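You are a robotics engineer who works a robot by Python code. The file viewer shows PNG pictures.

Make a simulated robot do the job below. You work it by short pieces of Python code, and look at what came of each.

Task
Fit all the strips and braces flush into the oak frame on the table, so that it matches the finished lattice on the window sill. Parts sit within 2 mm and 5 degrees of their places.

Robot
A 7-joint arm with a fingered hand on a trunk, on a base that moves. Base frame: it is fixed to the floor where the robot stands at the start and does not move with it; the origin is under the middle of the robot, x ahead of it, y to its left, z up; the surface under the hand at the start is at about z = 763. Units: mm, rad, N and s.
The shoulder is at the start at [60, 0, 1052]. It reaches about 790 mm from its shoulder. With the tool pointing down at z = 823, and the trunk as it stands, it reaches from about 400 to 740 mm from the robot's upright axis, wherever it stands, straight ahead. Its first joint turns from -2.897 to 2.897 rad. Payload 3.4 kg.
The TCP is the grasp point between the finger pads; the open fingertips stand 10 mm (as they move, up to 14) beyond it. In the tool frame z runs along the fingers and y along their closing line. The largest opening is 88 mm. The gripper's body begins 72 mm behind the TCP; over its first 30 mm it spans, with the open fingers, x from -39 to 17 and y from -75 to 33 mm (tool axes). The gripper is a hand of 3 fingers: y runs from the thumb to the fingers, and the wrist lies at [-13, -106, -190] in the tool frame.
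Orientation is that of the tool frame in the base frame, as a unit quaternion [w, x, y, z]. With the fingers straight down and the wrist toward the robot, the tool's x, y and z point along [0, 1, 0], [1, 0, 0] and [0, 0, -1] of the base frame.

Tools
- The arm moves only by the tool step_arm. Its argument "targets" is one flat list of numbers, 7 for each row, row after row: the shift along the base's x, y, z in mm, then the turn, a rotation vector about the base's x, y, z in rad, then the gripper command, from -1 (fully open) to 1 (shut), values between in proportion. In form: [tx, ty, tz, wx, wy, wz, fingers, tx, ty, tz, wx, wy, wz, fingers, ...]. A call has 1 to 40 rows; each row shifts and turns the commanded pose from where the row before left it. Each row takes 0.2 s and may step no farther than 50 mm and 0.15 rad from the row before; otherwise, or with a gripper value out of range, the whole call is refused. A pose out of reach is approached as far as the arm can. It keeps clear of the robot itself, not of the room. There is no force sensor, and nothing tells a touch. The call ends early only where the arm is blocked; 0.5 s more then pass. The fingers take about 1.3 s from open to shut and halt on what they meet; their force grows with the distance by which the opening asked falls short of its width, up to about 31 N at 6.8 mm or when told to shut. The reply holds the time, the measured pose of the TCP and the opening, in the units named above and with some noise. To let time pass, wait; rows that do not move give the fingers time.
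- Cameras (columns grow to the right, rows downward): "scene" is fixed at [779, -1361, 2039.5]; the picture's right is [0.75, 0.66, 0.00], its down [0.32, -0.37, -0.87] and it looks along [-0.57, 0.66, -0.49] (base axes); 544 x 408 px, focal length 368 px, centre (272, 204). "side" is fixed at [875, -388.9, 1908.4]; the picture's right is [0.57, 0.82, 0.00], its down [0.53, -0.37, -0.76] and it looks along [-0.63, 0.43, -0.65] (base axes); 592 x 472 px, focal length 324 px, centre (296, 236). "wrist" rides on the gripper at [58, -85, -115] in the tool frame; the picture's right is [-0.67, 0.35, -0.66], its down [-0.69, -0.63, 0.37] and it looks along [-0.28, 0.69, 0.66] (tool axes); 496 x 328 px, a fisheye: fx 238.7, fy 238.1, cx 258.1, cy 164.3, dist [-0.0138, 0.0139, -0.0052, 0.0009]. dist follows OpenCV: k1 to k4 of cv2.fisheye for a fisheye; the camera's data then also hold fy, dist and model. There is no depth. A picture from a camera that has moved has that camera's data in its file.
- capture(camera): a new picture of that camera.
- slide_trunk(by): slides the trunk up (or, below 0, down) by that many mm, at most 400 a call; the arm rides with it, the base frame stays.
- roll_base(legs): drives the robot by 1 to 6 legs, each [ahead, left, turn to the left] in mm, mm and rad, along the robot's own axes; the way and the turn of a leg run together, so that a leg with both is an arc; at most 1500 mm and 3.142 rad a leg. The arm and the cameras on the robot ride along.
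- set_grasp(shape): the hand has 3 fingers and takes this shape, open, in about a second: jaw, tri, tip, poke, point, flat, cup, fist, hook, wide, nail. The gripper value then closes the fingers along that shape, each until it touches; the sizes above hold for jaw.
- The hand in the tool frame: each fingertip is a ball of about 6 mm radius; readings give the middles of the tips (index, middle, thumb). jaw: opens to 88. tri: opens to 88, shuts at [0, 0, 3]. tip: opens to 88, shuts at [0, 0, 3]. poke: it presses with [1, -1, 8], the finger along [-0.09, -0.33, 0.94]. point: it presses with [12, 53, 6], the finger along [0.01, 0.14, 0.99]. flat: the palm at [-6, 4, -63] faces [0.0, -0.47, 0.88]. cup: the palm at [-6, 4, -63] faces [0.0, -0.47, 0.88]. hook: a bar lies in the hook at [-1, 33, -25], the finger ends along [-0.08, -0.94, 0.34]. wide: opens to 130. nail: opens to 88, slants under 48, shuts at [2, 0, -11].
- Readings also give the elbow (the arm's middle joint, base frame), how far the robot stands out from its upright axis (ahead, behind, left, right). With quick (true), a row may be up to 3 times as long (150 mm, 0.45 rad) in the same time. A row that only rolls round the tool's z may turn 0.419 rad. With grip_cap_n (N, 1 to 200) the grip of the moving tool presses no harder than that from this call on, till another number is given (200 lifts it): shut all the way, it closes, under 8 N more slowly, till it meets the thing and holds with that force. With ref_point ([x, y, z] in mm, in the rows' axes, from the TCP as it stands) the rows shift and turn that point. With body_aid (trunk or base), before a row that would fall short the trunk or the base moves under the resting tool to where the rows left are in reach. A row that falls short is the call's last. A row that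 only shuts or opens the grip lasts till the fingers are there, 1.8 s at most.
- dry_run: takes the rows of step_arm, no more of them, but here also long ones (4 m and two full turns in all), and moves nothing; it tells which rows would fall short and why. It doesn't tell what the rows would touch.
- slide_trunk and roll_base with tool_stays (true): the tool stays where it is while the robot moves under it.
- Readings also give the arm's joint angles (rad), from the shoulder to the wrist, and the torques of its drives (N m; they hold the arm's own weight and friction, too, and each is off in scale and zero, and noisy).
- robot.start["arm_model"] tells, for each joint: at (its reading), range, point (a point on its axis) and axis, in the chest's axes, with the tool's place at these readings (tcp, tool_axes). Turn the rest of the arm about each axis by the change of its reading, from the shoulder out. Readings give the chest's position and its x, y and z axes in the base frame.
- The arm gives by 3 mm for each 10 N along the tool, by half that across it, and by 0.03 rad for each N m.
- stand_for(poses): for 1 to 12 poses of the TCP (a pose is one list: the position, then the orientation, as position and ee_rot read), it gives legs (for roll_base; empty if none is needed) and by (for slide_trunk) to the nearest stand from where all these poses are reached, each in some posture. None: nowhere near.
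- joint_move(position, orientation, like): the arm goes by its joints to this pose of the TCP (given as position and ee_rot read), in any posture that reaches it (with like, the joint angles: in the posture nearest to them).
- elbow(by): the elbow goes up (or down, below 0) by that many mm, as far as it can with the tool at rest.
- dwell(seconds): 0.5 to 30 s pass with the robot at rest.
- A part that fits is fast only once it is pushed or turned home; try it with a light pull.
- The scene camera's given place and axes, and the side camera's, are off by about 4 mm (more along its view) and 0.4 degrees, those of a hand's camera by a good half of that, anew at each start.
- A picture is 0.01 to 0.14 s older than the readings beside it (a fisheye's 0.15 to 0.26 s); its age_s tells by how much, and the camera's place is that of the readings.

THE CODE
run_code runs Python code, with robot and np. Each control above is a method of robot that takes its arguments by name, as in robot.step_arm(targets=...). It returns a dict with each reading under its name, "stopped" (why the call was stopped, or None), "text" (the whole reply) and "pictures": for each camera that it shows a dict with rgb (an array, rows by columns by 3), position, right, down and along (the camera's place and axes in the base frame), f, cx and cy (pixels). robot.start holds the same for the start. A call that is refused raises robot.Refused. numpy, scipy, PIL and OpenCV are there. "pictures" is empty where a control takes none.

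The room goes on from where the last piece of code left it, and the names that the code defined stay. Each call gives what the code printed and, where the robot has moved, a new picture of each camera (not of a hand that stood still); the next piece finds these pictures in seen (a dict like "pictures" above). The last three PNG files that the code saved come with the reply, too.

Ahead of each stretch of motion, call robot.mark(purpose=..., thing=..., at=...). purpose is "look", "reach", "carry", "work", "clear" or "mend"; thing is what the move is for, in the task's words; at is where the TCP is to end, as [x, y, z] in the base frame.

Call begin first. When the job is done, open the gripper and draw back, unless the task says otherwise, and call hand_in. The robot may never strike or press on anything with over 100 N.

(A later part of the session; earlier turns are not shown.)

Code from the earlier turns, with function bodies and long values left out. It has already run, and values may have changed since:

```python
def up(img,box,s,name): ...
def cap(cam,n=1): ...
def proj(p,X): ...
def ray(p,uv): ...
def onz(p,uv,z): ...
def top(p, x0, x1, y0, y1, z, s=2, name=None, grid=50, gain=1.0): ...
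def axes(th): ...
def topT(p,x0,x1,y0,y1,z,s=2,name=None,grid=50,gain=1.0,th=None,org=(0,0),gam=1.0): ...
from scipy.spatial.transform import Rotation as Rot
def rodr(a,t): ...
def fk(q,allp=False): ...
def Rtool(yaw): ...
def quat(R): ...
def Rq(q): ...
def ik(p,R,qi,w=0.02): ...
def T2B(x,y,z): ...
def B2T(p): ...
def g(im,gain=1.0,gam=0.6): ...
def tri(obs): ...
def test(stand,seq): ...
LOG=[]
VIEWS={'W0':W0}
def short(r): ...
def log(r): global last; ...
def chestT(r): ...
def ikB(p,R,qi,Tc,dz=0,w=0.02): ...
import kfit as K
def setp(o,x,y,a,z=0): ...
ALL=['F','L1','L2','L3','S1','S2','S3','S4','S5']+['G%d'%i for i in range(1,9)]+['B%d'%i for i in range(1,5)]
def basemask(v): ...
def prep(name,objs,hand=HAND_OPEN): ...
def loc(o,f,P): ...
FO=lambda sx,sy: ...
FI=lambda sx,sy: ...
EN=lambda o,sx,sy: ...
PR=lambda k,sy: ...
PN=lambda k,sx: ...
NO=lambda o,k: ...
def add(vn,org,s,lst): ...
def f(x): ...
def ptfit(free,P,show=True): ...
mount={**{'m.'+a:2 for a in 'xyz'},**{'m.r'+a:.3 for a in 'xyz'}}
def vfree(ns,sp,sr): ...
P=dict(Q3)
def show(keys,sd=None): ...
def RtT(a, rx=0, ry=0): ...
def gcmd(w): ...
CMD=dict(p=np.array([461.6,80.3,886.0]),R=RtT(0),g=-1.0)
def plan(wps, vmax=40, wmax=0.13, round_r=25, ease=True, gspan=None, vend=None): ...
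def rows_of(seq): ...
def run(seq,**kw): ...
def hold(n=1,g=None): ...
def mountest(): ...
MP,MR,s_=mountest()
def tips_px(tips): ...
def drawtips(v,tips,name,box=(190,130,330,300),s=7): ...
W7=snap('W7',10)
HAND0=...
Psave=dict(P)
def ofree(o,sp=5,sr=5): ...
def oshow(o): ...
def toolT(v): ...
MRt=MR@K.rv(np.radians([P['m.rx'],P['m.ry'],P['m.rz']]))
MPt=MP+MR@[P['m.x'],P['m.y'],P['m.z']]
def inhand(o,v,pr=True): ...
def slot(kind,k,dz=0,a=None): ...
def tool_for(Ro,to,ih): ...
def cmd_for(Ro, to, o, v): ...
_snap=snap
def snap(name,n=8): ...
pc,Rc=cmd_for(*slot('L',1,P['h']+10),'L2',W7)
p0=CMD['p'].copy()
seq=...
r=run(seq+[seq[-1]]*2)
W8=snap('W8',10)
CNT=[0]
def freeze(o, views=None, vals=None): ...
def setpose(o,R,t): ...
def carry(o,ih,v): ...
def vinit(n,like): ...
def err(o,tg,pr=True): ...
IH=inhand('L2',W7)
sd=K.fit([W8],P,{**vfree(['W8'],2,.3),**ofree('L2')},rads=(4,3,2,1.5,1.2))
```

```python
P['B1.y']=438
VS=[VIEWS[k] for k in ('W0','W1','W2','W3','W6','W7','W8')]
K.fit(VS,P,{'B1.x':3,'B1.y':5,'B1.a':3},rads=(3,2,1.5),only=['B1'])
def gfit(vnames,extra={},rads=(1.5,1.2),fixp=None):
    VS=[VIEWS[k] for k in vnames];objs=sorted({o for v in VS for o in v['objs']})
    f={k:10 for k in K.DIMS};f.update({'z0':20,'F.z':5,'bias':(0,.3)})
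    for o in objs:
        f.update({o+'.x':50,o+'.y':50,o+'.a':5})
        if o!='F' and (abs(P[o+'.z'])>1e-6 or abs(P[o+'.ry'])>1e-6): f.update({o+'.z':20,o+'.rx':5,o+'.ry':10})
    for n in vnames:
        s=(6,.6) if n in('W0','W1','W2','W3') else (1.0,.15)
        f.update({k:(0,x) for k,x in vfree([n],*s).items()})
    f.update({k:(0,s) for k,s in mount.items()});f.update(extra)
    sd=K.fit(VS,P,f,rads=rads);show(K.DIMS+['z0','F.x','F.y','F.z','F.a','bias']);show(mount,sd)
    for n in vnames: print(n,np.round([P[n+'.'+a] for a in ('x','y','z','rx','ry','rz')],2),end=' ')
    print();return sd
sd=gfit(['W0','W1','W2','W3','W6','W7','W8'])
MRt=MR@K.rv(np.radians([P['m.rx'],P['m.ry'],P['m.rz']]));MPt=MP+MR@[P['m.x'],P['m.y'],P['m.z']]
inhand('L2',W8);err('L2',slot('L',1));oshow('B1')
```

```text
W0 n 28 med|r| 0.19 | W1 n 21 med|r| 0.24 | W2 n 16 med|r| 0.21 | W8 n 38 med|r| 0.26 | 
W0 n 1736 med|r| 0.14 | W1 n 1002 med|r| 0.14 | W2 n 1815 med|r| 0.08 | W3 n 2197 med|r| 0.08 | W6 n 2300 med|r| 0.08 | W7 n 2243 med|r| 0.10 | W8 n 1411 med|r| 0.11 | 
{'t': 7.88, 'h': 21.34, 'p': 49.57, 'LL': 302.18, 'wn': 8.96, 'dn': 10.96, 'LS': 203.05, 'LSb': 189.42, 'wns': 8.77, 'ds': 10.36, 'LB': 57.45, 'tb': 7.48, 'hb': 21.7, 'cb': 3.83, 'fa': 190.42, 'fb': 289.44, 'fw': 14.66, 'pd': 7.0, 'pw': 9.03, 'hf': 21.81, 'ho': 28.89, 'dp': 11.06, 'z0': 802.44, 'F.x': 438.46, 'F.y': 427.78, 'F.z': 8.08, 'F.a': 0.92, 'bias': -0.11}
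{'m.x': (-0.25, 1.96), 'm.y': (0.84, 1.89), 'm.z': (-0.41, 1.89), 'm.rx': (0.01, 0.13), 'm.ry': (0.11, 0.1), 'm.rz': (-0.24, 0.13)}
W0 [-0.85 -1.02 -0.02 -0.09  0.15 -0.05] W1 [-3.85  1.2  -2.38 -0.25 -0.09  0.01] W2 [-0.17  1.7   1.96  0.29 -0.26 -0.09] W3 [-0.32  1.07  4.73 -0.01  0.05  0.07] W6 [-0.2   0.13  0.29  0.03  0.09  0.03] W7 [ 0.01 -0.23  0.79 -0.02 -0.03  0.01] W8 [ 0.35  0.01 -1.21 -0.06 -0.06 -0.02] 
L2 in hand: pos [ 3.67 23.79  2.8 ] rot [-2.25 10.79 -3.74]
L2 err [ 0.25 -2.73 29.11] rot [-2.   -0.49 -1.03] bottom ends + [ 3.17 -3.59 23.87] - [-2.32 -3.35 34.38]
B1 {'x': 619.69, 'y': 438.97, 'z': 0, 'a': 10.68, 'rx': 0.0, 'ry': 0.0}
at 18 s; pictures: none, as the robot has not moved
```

```python
NV=[8]
def lin(pc,Rc,n,g=None):
    p0,R0=CMD['p'],CMD['R'];w=Rot.from_matrix(Rc@R0.T).as_rotvec()
    return [(p0+(pc-p0)*s,K.rv(w*s)@R0,CMD['g'] if g is None else g) for s in (np.arange(n)+1)/n]
def look(o,ih,hand=HAND0,rads=(4,3,2,1.5,1.2),n=8,pic='a.png',box=(0,0,390,328),s=4.01,extra={},sp=2,sr=.3):
    global LV
    prev=LV;NV[0]+=1;nm='W%d'%NV[0]
    if o: freeze(o,[v for v in VIEWS.values() if o in v.get('objs',[])])
    v=snap(nm,n);prep(nm,ALL,hand);vinit(nm,prev['name']);f=vfree([nm],sp,sr)
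    if o: carry(o,ih,v);f.update(ofree(o))
    sd=K.fit([v],P,{**f,**extra},rads=rads)
    print(nm,np.round([P[nm+'.'+a] for a in ('x','y','z','rx','ry','rz')],2));LV=v
    if pic:K.overlay(v,P,pic,box,s)
    return v
LV=W8
IH=inhand('L2',W8,False)
pc,Rc=cmd_for(*slot('L',1,P['h']+3),'L2',W8)
seq=lin(pc,Rc,3);r=run(seq+[seq[-1]]*2);print(r['fingertips'])
v=look('L2',IH);IH=inhand('L2',v);err('L2',slot('L',1));
```

```text
t 19.2 T [486.6 405.3 831.8] rot deg [ 5.27 -9.93  4.61] w 8.5 stopped None
  q [-0.119, 0.295, 0.817, 2.054, -1.513, 0.503, 1.707] tau [0.37, -6.28, 1.78, -4.72, -0.17, 0.1, 0.05] chest [-71.3, 202.6, 921.8]
  read-cmd [-0.6 -0.7 -0.2] [-0.08 -0.26 -0.24] rows 5
[[4.5, 5.1, 0.9], [-8.2, 9.9, 2.8], [-5.0, -5.6, -0.6]]
W9 n 1093 med|r| 0.13 | 
W9 [-0.01 -1.6   0.38 -0.03 -0.02  0.04]
L2 in hand: pos [ 0.01 22.32  4.87] rot [-2.5  -2.4  -3.18]
L2 err [-3.48 -2.48 26.28] rot [ -0.27 -13.52   0.35] bottom ends + [ 0.68 -2.57 26.05] - [ 2.34 -2.56 27.69]
at 19 s; pictures: scene, wrist, side, a.png
```

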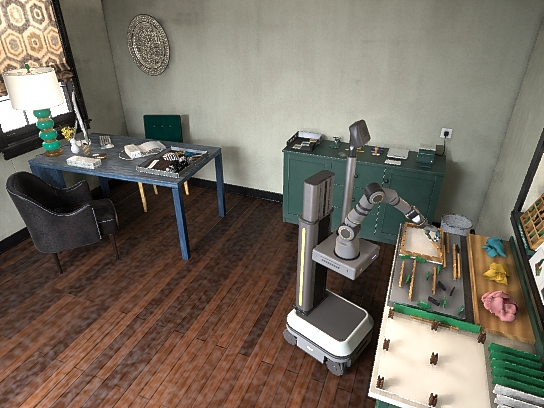

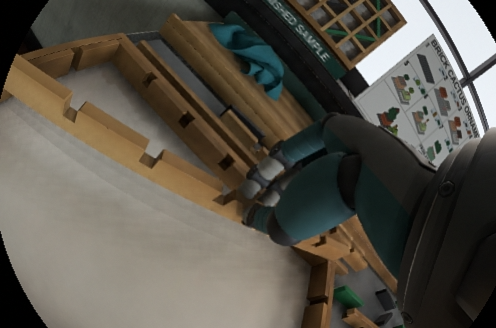

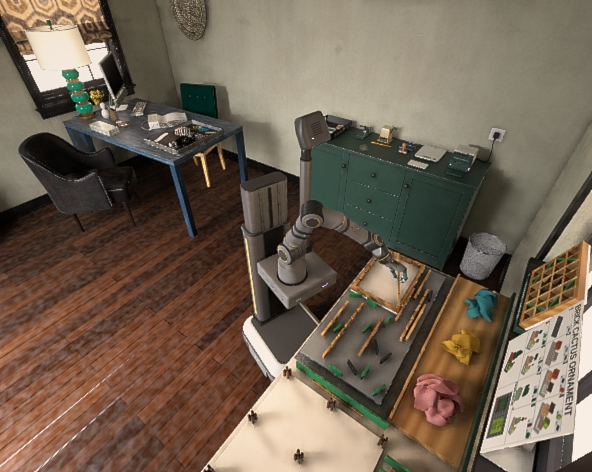

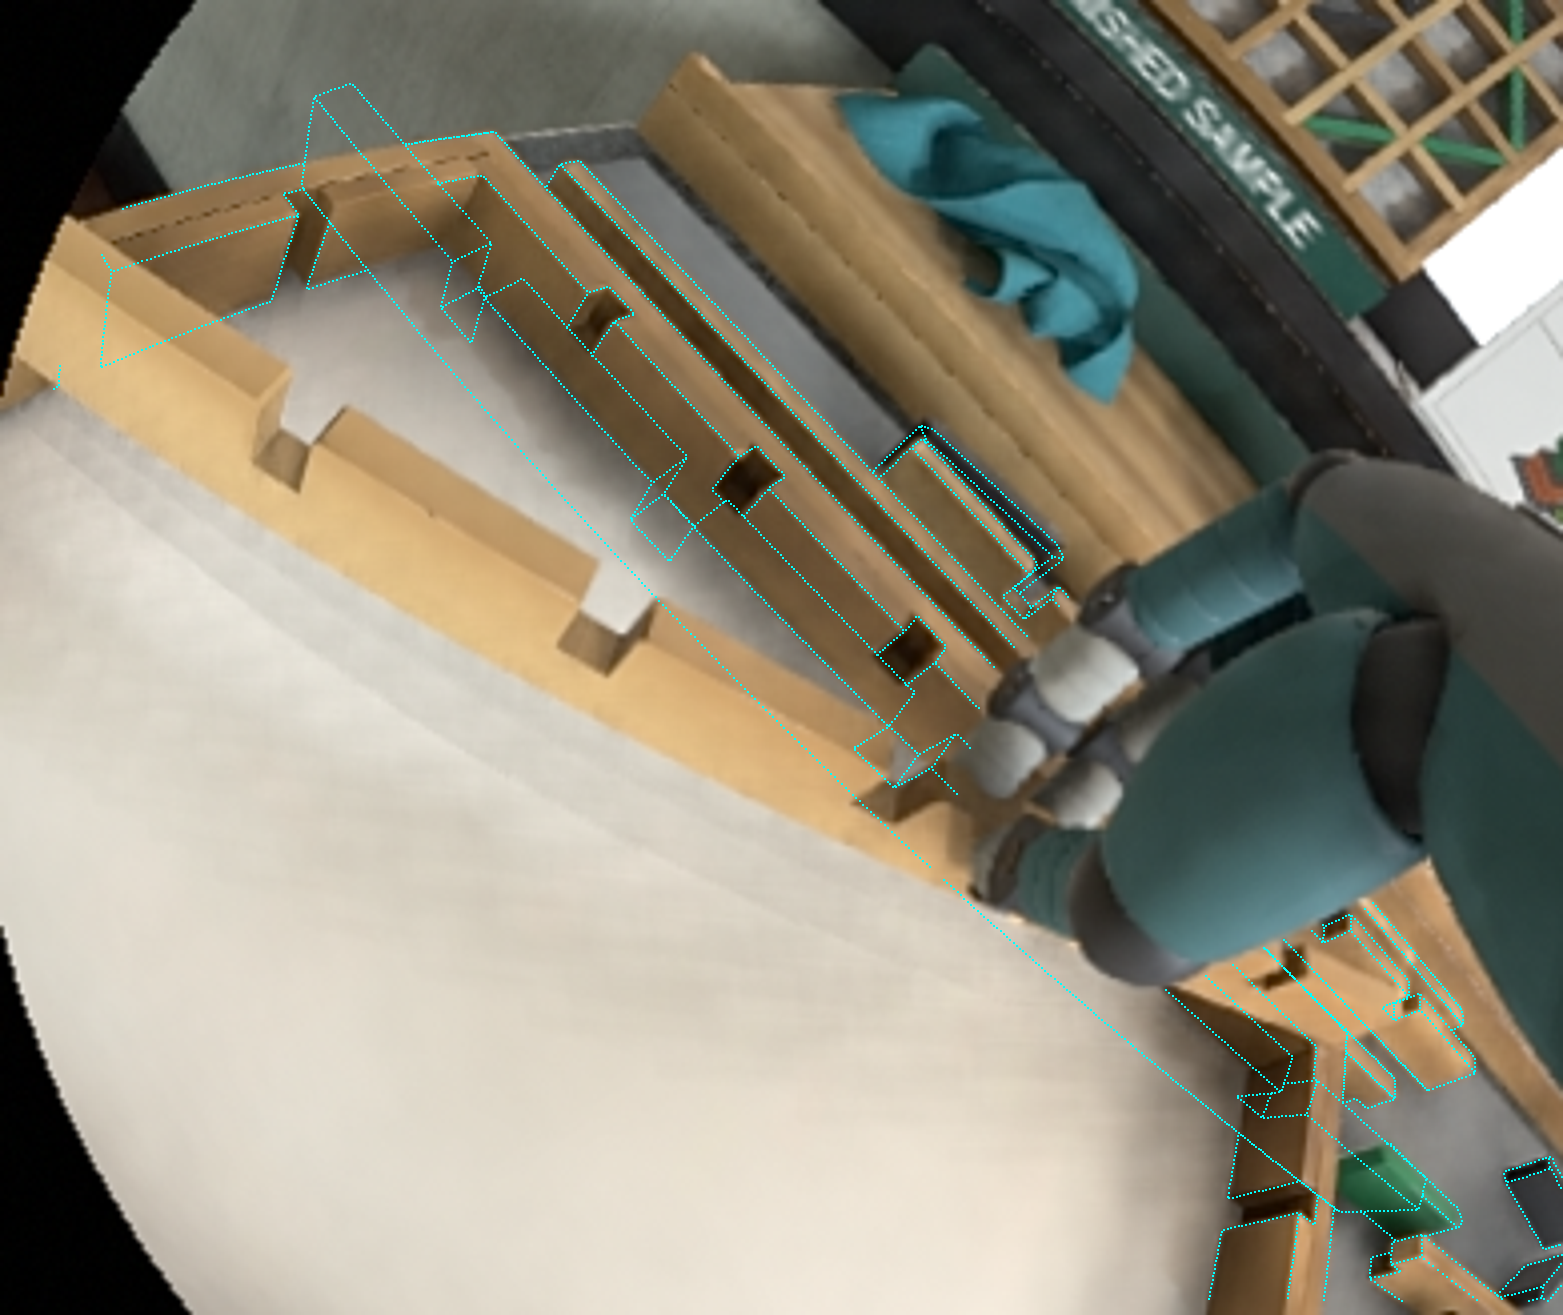

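```python
v=look('L2',IH,pic=None)
best=None
for a in (17,20,23):
    setpose('L2',K.rv([0,0,np.radians(a)]),slot('L',1,P['h']+4)[1]+[-24*np.sin(np.radians(a))-2,-2,0])
    K.fit([v],P,ofree('L2',10,10),rads=(8,6,5,4,3,2,1.5),only=['L2']);oshow('L2')
IH=inhand('L2',v);err('L2',slot('L',1))
K.overlay(v,P,'a.png',(0,0,390,328),4.01)
print(np.abs(v['rgb']-VIEWS['W9']['rgb']).mean())
up(g(v['rgb'],1.6,0.8),(210,130,330,260),10,'b.png')
```

```text
W10 n 1108 med|r| 0.13 | 
W10 [-0.01 -1.61  0.4  -0.03 -0.01  0.04]
W10 n 212 med|r| 0.64 | 
L2 {'x': 478.36, 'y': 422.36, 'z': 33.0, 'a': 19.04, 'rx': 3.49, 'ry': -12.29}
W10 n 520 med|r| 0.13 | 
L2 {'x': 479.92, 'y': 423.07, 'z': 33.0, 'a': 23.06, 'rx': -0.29, 'ry': -1.27}
W10 n 520 med|r| 0.13 | 
L2 {'x': 479.92, 'y': 423.07, 'z': 33.0, 'a': 23.06, 'rx': -0.29, 'ry': -1.27}
L2 in hand: pos [-5.05 19.72  4.53] rot [ 0.24  9.98 18.28]
L2 err [-8.19 -5.37 24.92] rot [-0.04 -1.31 22.14] bottom ends + [-64.64 -16.43  24.15] - [49.22  5.84 25.7 ]
2.4170411052648832
at 19 s; pictures: a.png, b.png
```

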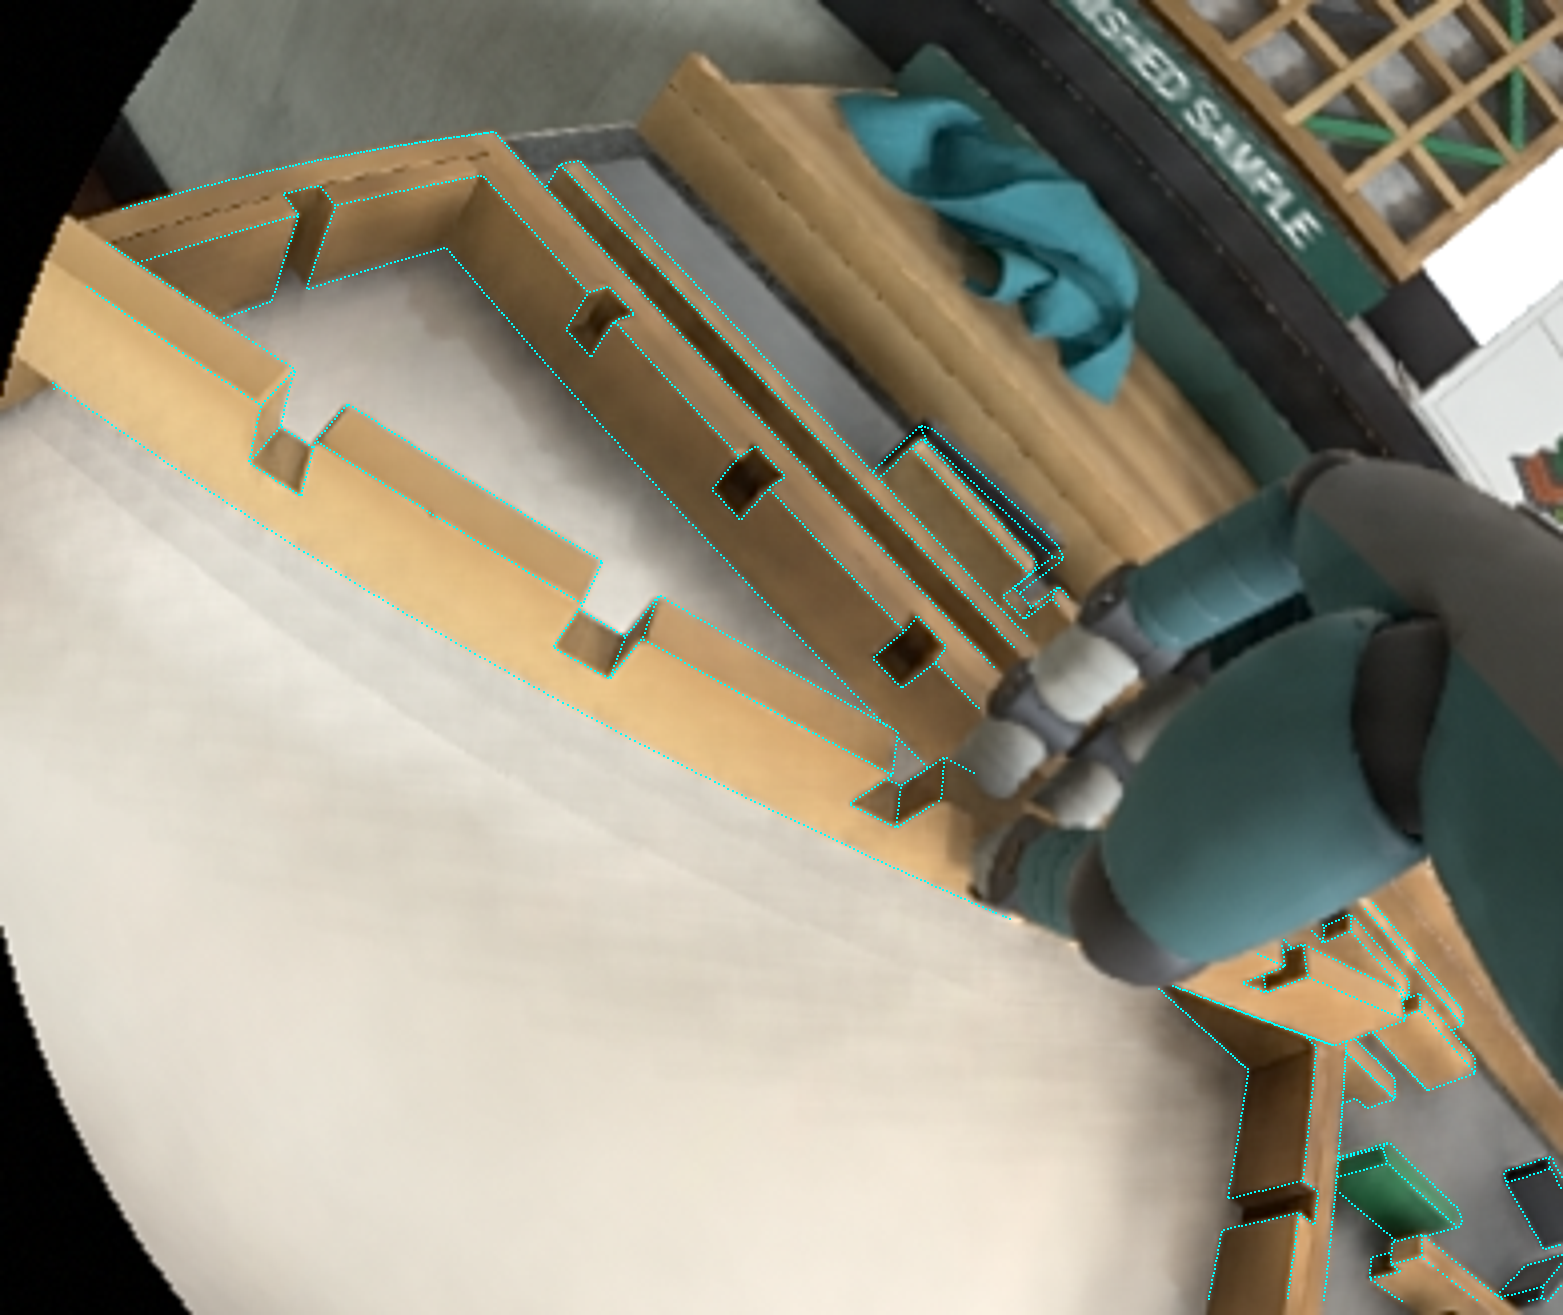

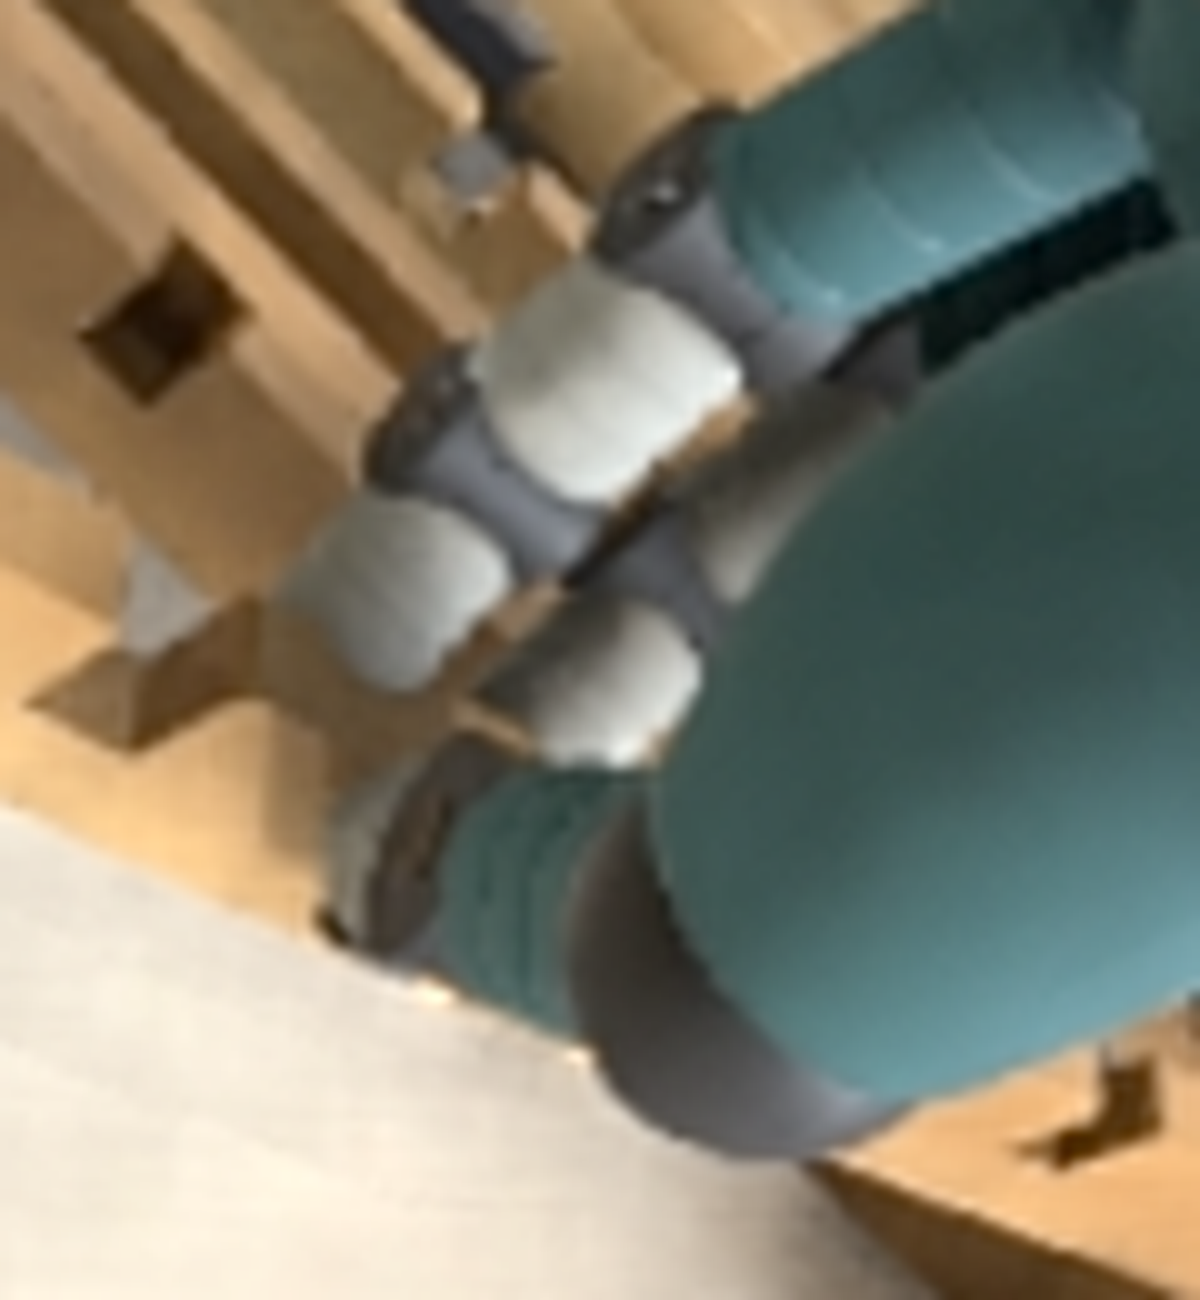

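```python
robot.mark(purpose='mend',thing='long strip (turned in the grip)',at=[float(x) for x in T2B(490,404,833)])
pc,Rc=cmd_for(*slot('L',1,P['h']+4),'L2',v)
seq=plan([(pc,Rc,None)],vmax=12,wmax=0.07);r=run(seq+[seq[-1]]*2);print(r['fingertips'])
v=look('L2',IH);IH=inhand('L2',v);err('L2',slot('L',1));
```

```text
t 21.5 T [488.5 410.2 832.2] rot deg [  2.91  -9.52 -17.39] w 7.0 stopped None
  q [-0.311, 0.433, 0.791, 1.883, -1.379, 0.942, 1.871] tau [0.37, -7.2, 2.35, -4.61, -0.3, 0.25, 0.0] chest [-71.2, 202.7, 921.8]
  read-cmd [ 1.   0.1 -0.2] [-0.21 -0.17 -0.15] rows 10
[[3.6, 9.9, 3.5], [-7.7, 2.2, -0.1], [10.4, -3.6, -0.8]]
W11 n 1025 med|r| 0.13 | 
W11 [-1.76 -3.8  -0.35 -0.04 -0.1   0.47]
L2 in hand: pos [-4.85 19.83  4.33] rot [ 0.86 11.83 18.71]
L2 err [-0.82  0.02 24.72] rot [0.88 1.73 0.89] bottom ends + [-3.78  0.3  27.09] - [ 0.86  0.37 22.37]
at 21 s; pictures: scene, wrist, side, a.png
```

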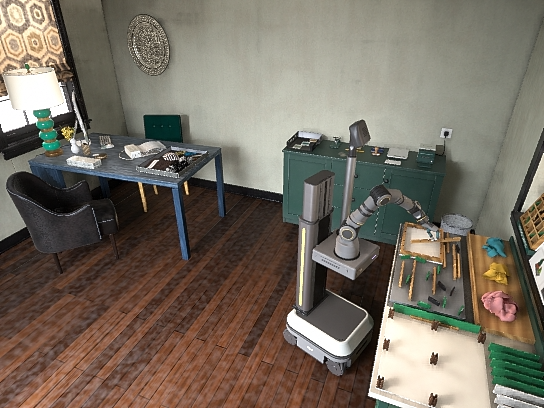

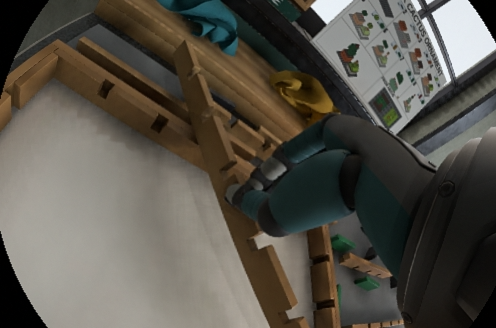

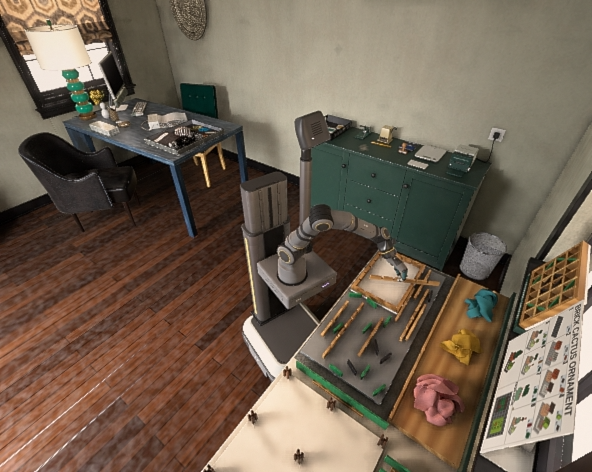

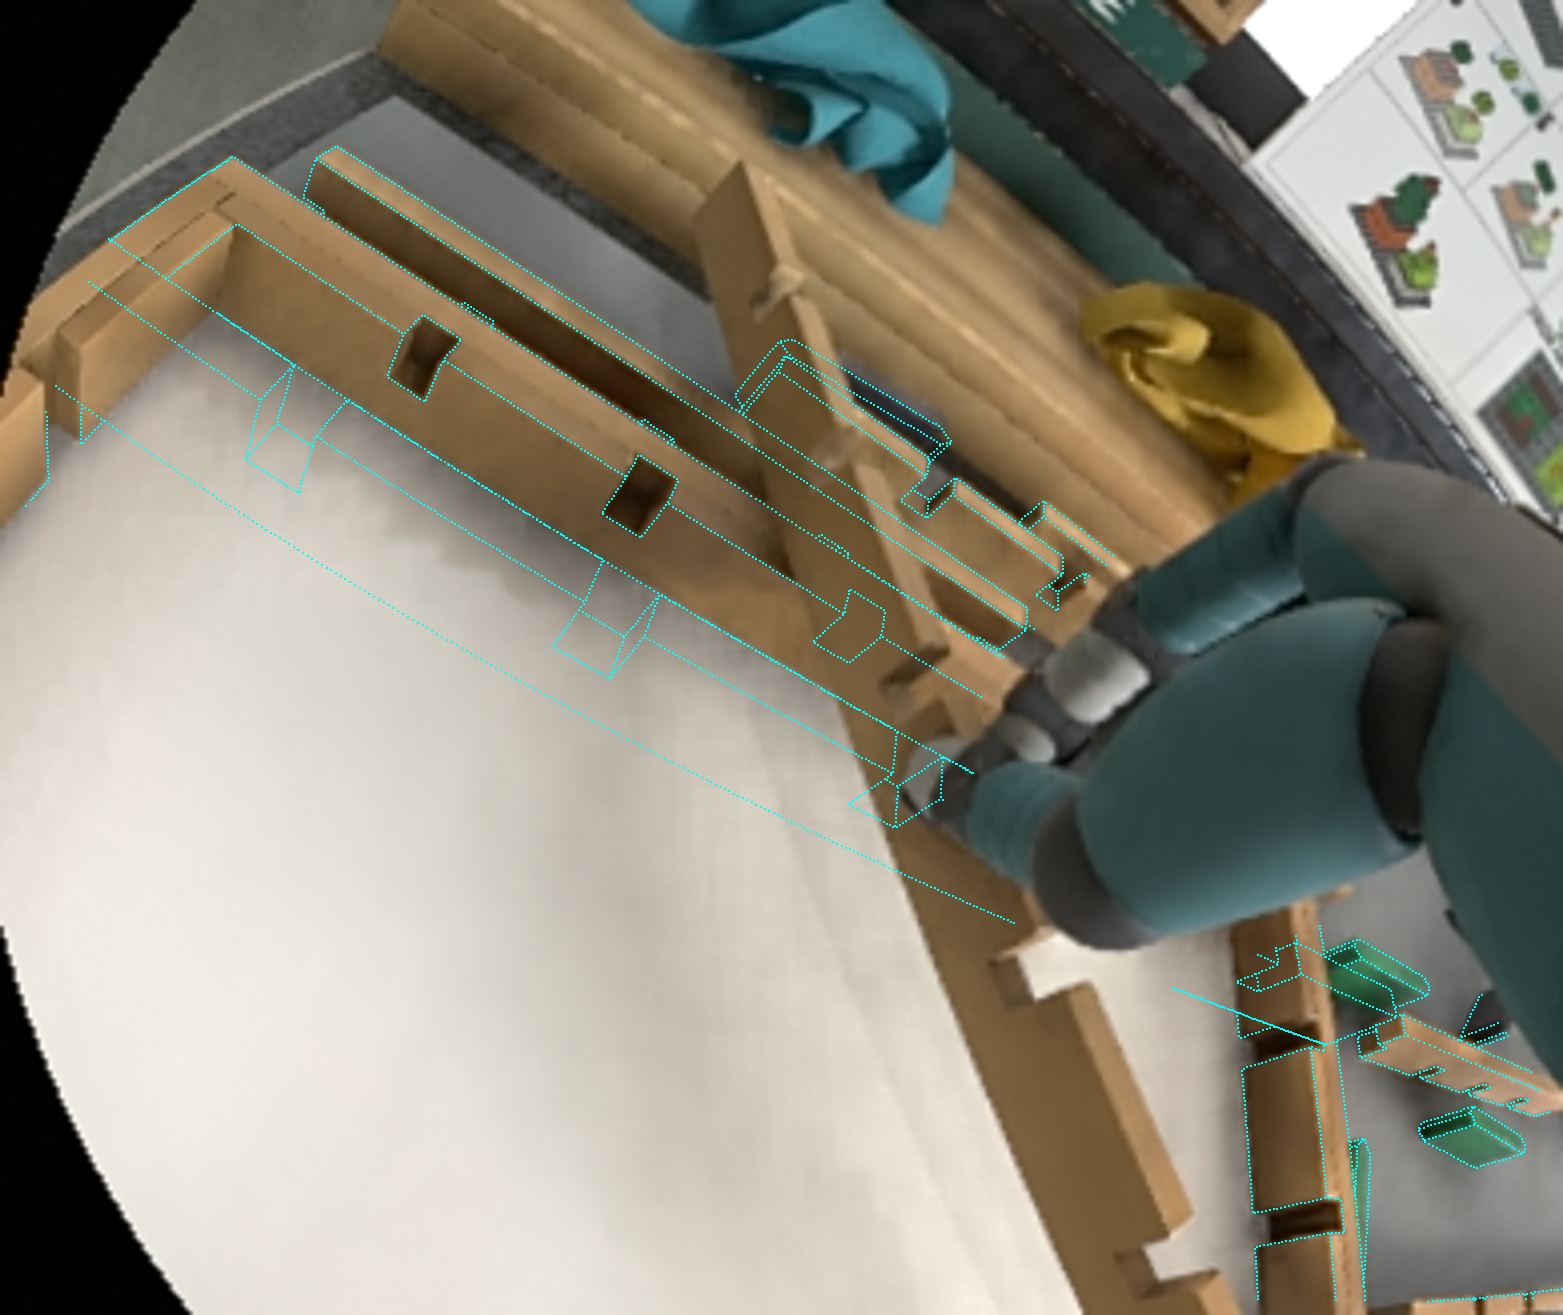

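```python
def tipinfo(r):
    a,b,c=np.array(r['fingertips']);d=a-b;yaw=-np.degrees(np.arctan2(d[1],d[0]));u=d[:2]/np.linalg.norm(d[:2]);n=np.array([-u[1],u[0]])
    print('t',r['time_s'],'w',r['width'],r['fingertips'],'yaw %.1f'%yaw,'sep %.1f'%(((a+b)/2-c)[:2]@n),'thumb along %.1f'%((c-(a+b)/2)[:2]@u))
def quiet(seq,**kw):
    global last
    r=robot.step_arm(targets=rows_of(seq),**kw);CMD.update(p=np.array(seq[-1][0],float),R=seq[-1][1],g=seq[-1][2])
    last=r;LOG.append({k:v for k,v in r.items() if k!='pictures'});tipinfo(r);return r
for i in range(4): r=quiet(hold(2),grip_cap_n=7)
```

```text
t 22.4 w 10.5 [[4.9, 6.3, 1.2], [-8.1, 9.8, 3.1], [-4.1, -8.4, 0.4]] yaw 15.1 sep 16.5 thumb along 1.9
t 23.3 w 7.8 [[5.6, 7.3, 2.2], [-9.6, 8.8, 2.9], [-2.2, -9.7, 2.3]] yaw 5.6 sep 17.7 thumb along 1.5
t 23.8 w 8.0 [[5.6, 7.3, 2.2], [-10.2, 7.7, 2.8], [-0.8, -9.0, 2.2]] yaw 1.5 sep 16.5 thumb along 1.9
t 24.3 w 8.1 [[4.5, 8.2, 2.5], [-8.7, 8.3, 2.9], [0.0, -8.8, 2.0]] yaw 0.4 sep 17.0 thumb along 2.2
at 24 s; pictures: scene, wrist, side
```

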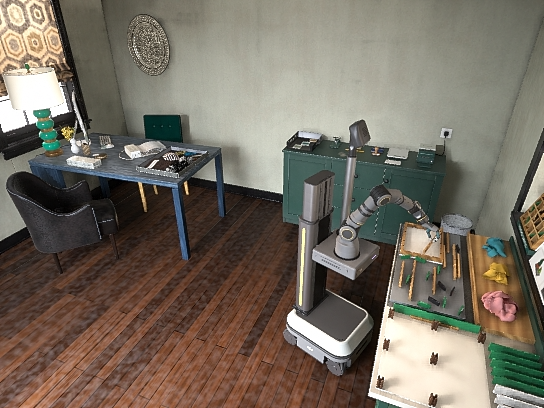

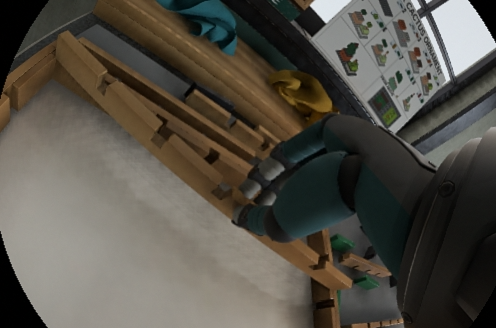

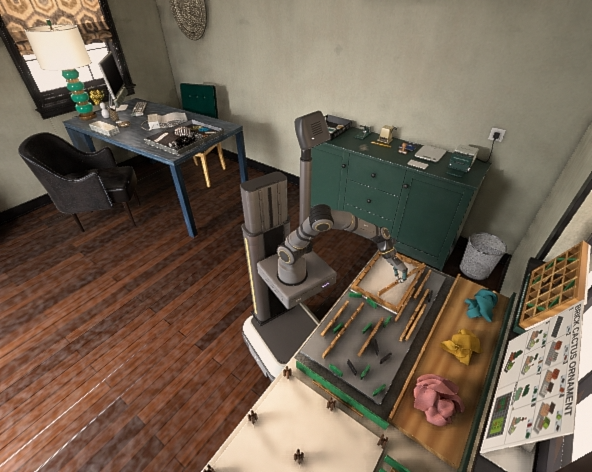

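```python
for i in range(2): r=quiet(hold(3))
def multistart(o,v,ih0,yaws=(0,),rolls=(0,),pitches=(0,),rads=(7,5,4,3,2,1.5),piv=None):
    res=[];B=Rtool(0)
    for a in yaws:
      for b in rolls:
        for c in pitches:
            D=B.T@K.rv(np.radians([c,b,a]))@B
            carry(o,(D@ih0[0],D@ih0[1]),v);K.fit([v],P,ofree(o,6,8),rads=rads,only=[o],verbose=False)
            S=K.measure(v,K.samples(v,P,[o]),1.5);sc=sum((s['w']*np.exp(-.5*(s['off']/.35)**2)).sum() for s in S)
            res.append((sc,{k:P[k] for k in ofree(o)}))
    res.sort(key=lambda x:-x[0]);P.update(res[0][1]);print('scores',[round(x[0]) for x in res])
B=Rtool(0)
def mkih(pos,rot): return B.T@K.rv(np.radians(rot)),B.T@np.array(pos,float)
IH=mkih([0.5,23,3],[0,0,0]);P['L2.z']=30
v=look('L2',IH,pic=None)
multistart('L2',v,IH,yaws=(-3,0,3),rolls=(0,10),pitches=(-2,))
K.fit([v],P,{**vfree([v['name']],2,.3),**ofree('L2')},rads=(2,1.5,1.2))
IH=inhand('L2',v);err('L2',slot('L',1));K.overlay(v,P,'a.png',(0,0,390,328),4.01);
```

```text
t 25.0 w 8.2 [[4.5, 8.2, 2.5], [-8.7, 8.3, 2.9], [-0.1, -8.2, 1.6]] yaw 0.4 sep 16.4 thumb along 2.1
t 25.7 w 8.2 [[4.5, 8.2, 2.5], [-8.7, 8.3, 2.9], [-0.1, -8.2, 1.6]] yaw 0.4 sep 16.4 thumb along 2.1
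W12 n 1398 med|r| 0.12 | 
W12 [-0.8  -3.55 -0.19 -0.08 -0.05  0.12]
scores [444, 443, 442, 442, 442, 420]
W12 n 1398 med|r| 0.13 | 
L2 in hand: pos [ 0.7  22.07  1.17] rot [-2.07  5.1  -1.16]
L2 err [ 6.16  0.09 22.96] rot [ -1.38  -4.58 -19.56] bottom ends + [58.4  -9.45 21.51] - [-42.92   8.06  24.55]
at 26 s; pictures: scene, wrist, side, a.png
```

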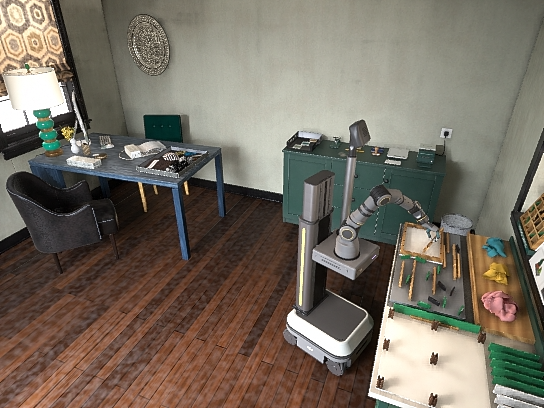

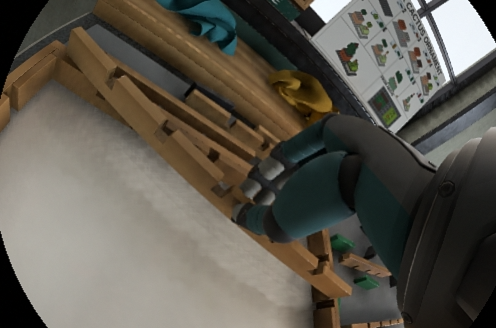

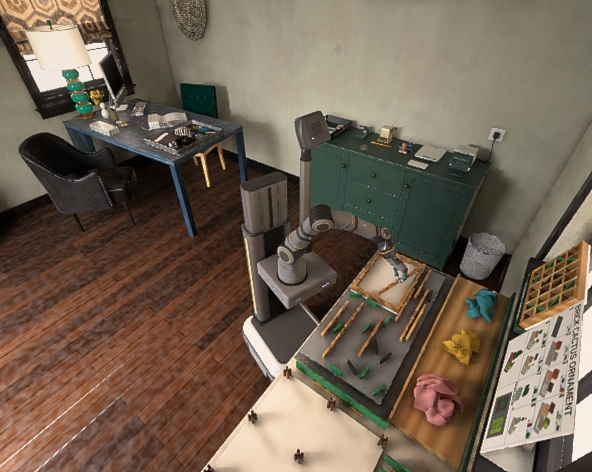

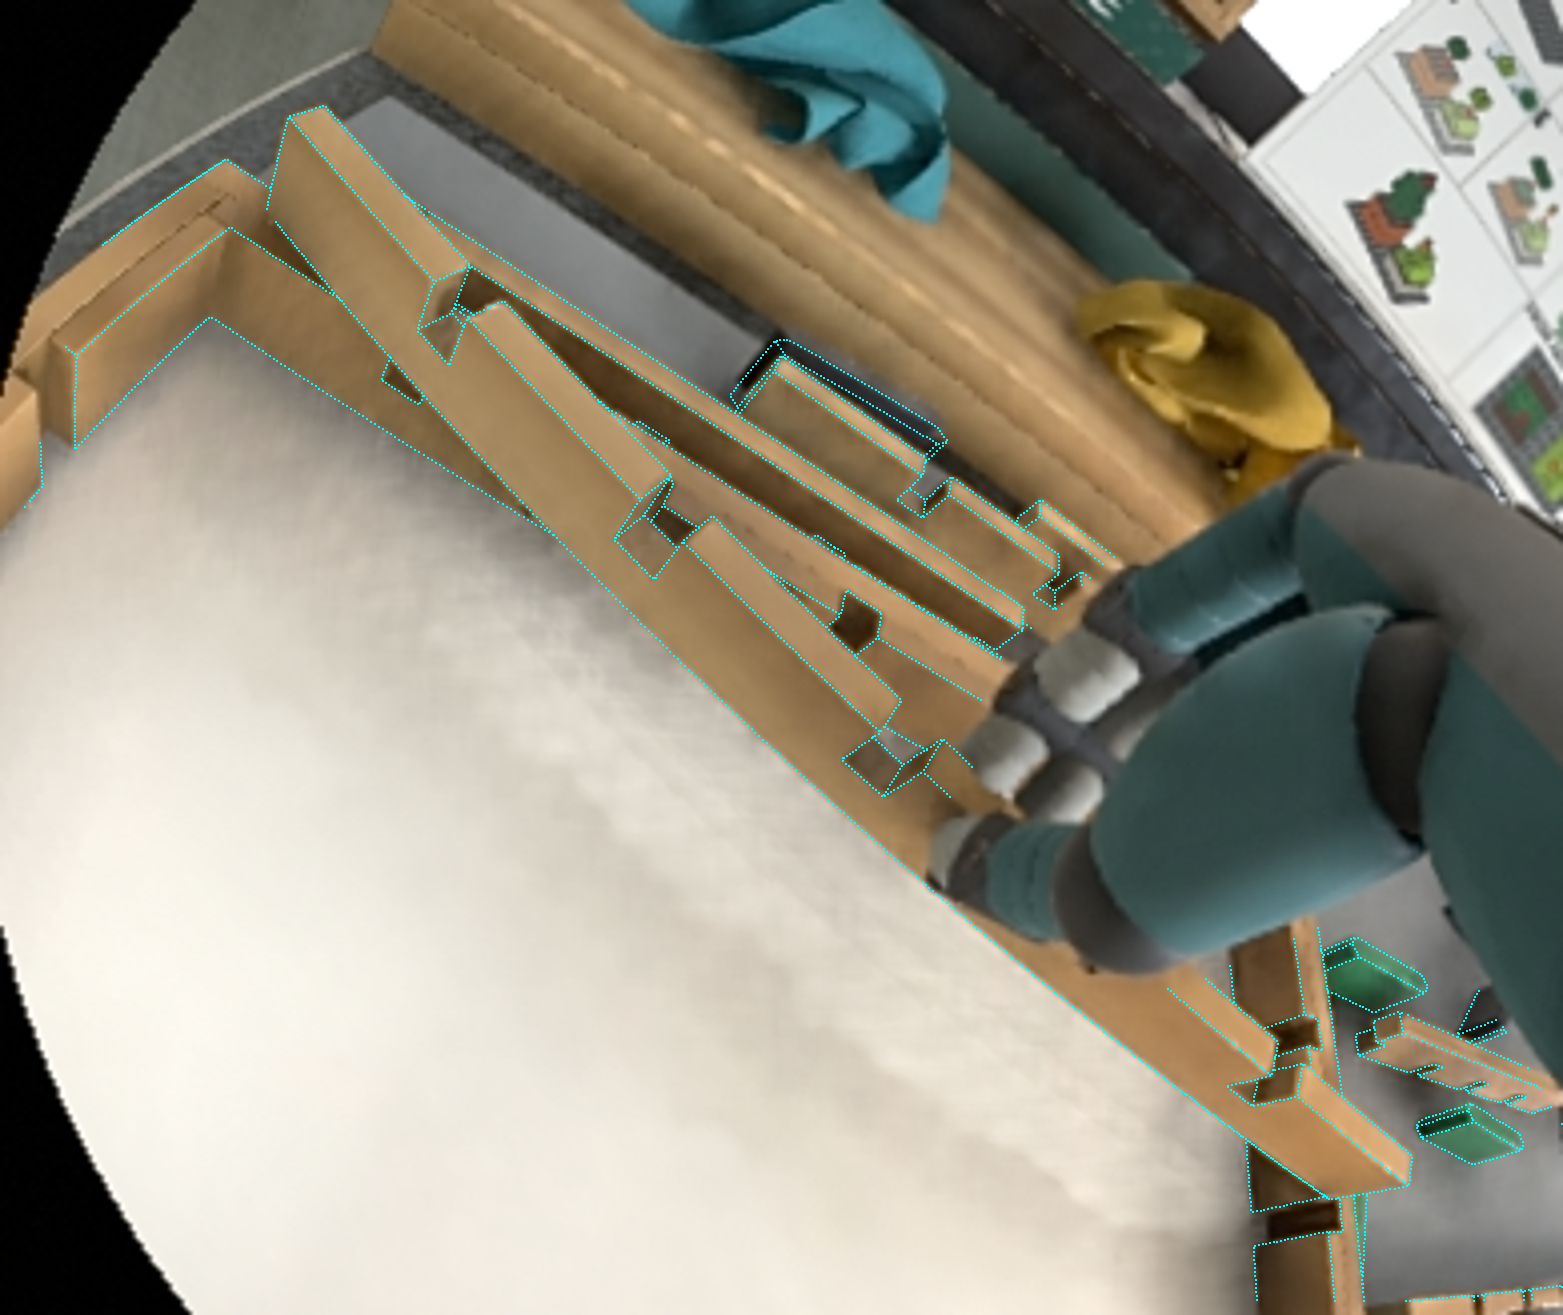

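```python
robot.mark(purpose='carry',thing='long strip',at=[float(x) for x in T2B(488,405,806)])
pc,Rc=cmd_for(*slot('L',1,P['h']+7),'L2',v)
seq=plan([(CMD['p']+[0,0,8],None,None),(pc,Rc,None)],vmax=12,wmax=0.07,round_r=6);r=run(seq+[seq[-1]]*2);tipinfo(r)
v=look('L2',IH);IH=inhand('L2',v);err('L2',slot('L',1));
```

```text
t 27.8 T [488.9 408.1 838.2] rot deg [ 3.85 -4.07  1.98] w 7.1 stopped None
  q [-0.082, 0.351, 0.876, 1.941, -1.215, 0.585, 1.428] tau [1.04, -6.87, 2.59, -4.78, -0.15, -0.09, 0.06] chest [-71.2, 202.6, 921.8]
  read-cmd [ 0.4 -0.7  0.7] [ 0.15 -0.2  -0.17] rows 10
t 27.8 w 7.1 [[5.3, 9.3, 2.5], [-9.7, 8.5, 4.4], [1.0, -8.6, 2.1]] yaw -3.1 sep 17.6 thumb along 2.3
W13 n 1072 med|r| 0.14 | 
W13 [-0.93 -1.84 -0.89 -0.09 -0.1  -0.11]
L2 in hand: pos [ 3.16 22.78  0.17] rot [-4.81  8.03 -3.06]
L2 err [ 3.2   0.91 27.15] rot [-2.5   3.09 -2.17] bottom ends + [ 7.56 -0.25 20.45] - [-3.5   0.25 33.95]
at 28 s; pictures: scene, wrist, side, a.png
```

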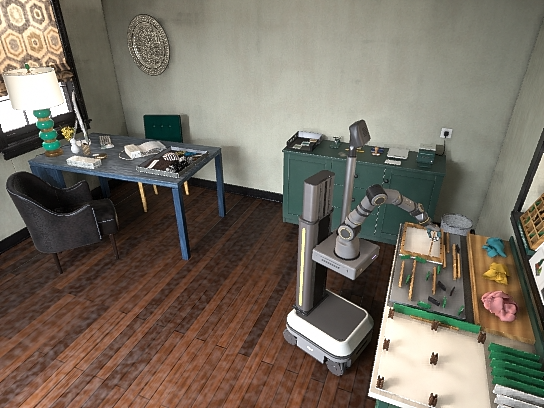

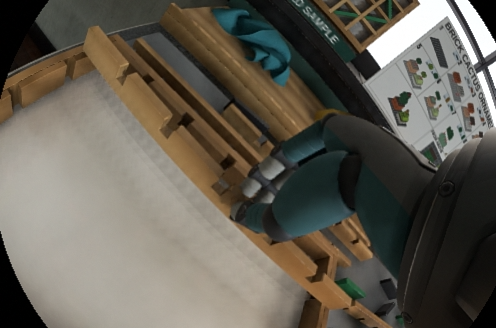

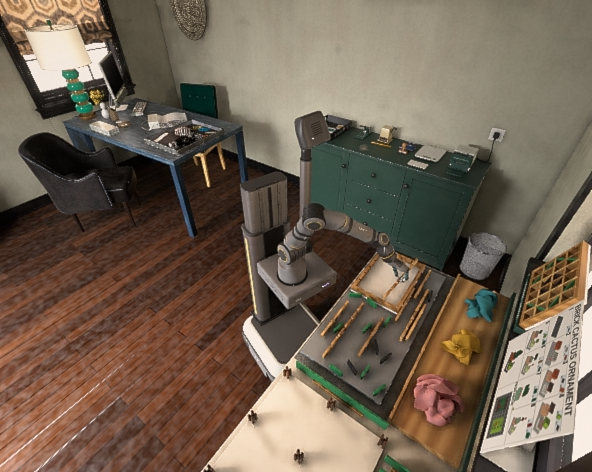

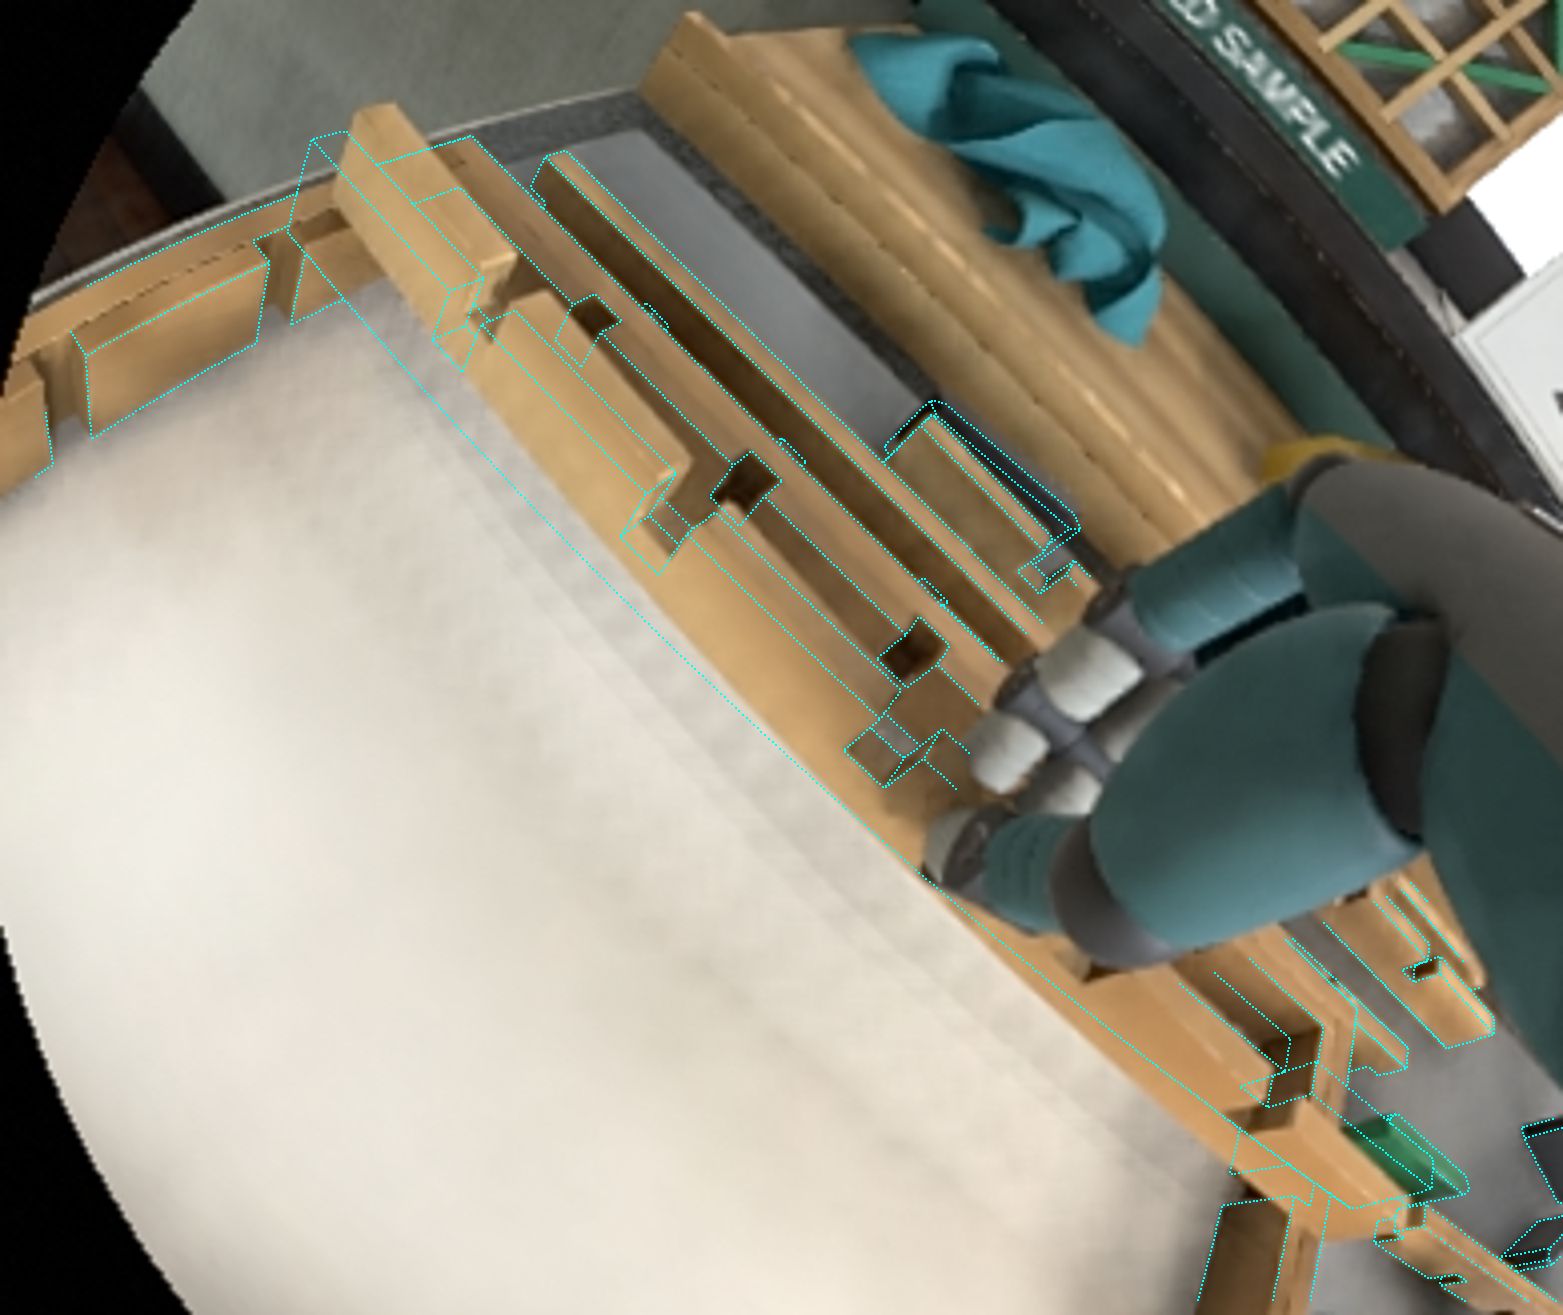

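```python
IH0=mkih([0.7,22,1.2],[-2,5,-1.2])
multistart('L2',v,IH0,yaws=(-4,-7,-10),rolls=(0,),pitches=(-2.5,))
K.fit([v],P,{**vfree([v['name']],2,.3),**ofree('L2')},rads=(2,1.5,1.2))
IH=inhand('L2',v);err('L2',slot('L',1))
r=quiet(hold(3))
v=look('L2',IH,pic=None)
multistart('L2',v,IH,yaws=(0,2,4,6),rolls=(0,),pitches=(0,))
K.fit([v],P,{**vfree([v['name']],2,.3),**ofree('L2')},rads=(2,1.5,1.2))
IH=inhand('L2',v);err('L2',slot('L',1));K.overlay(v,P,'a.png',(0,0,390,328),4.01);
```

```text
scores [372, 372, 295]
W13 n 1423 med|r| 0.11 | 
L2 in hand: pos [ 2.86 22.47  0.27] rot [-3.22  5.72 -6.62]
L2 err [ 2.89  0.6  27.22] rot [-0.75  0.87 -5.7 ] bottom ends + [17.54 -0.42 25.15] - [-12.43   1.1   29.3 ]
t 28.6 w 7.2 [[5.3, 9.3, 2.5], [-8.7, 8.4, 3.3], [1.0, -8.6, 2.1]] yaw -3.7 sep 17.6 thumb along 1.6
W14 n 1421 med|r| 0.11 | 
W14 [-0.82 -2.29 -0.32  0.04  0.02  0.06]
scores [371, 371, 371, 66]
W14 n 1421 med|r| 0.12 | 
L2 in hand: pos [ 2.87 22.48  0.32] rot [-3.1   5.81 -6.68]
L2 err [ 2.96  0.58 27.58] rot [-0.49  1.09 -5.62] bottom ends + [17.32 -0.32 26.16] - [-12.22   1.15  29.01]
at 29 s; pictures: scene, wrist, side, a.png
```

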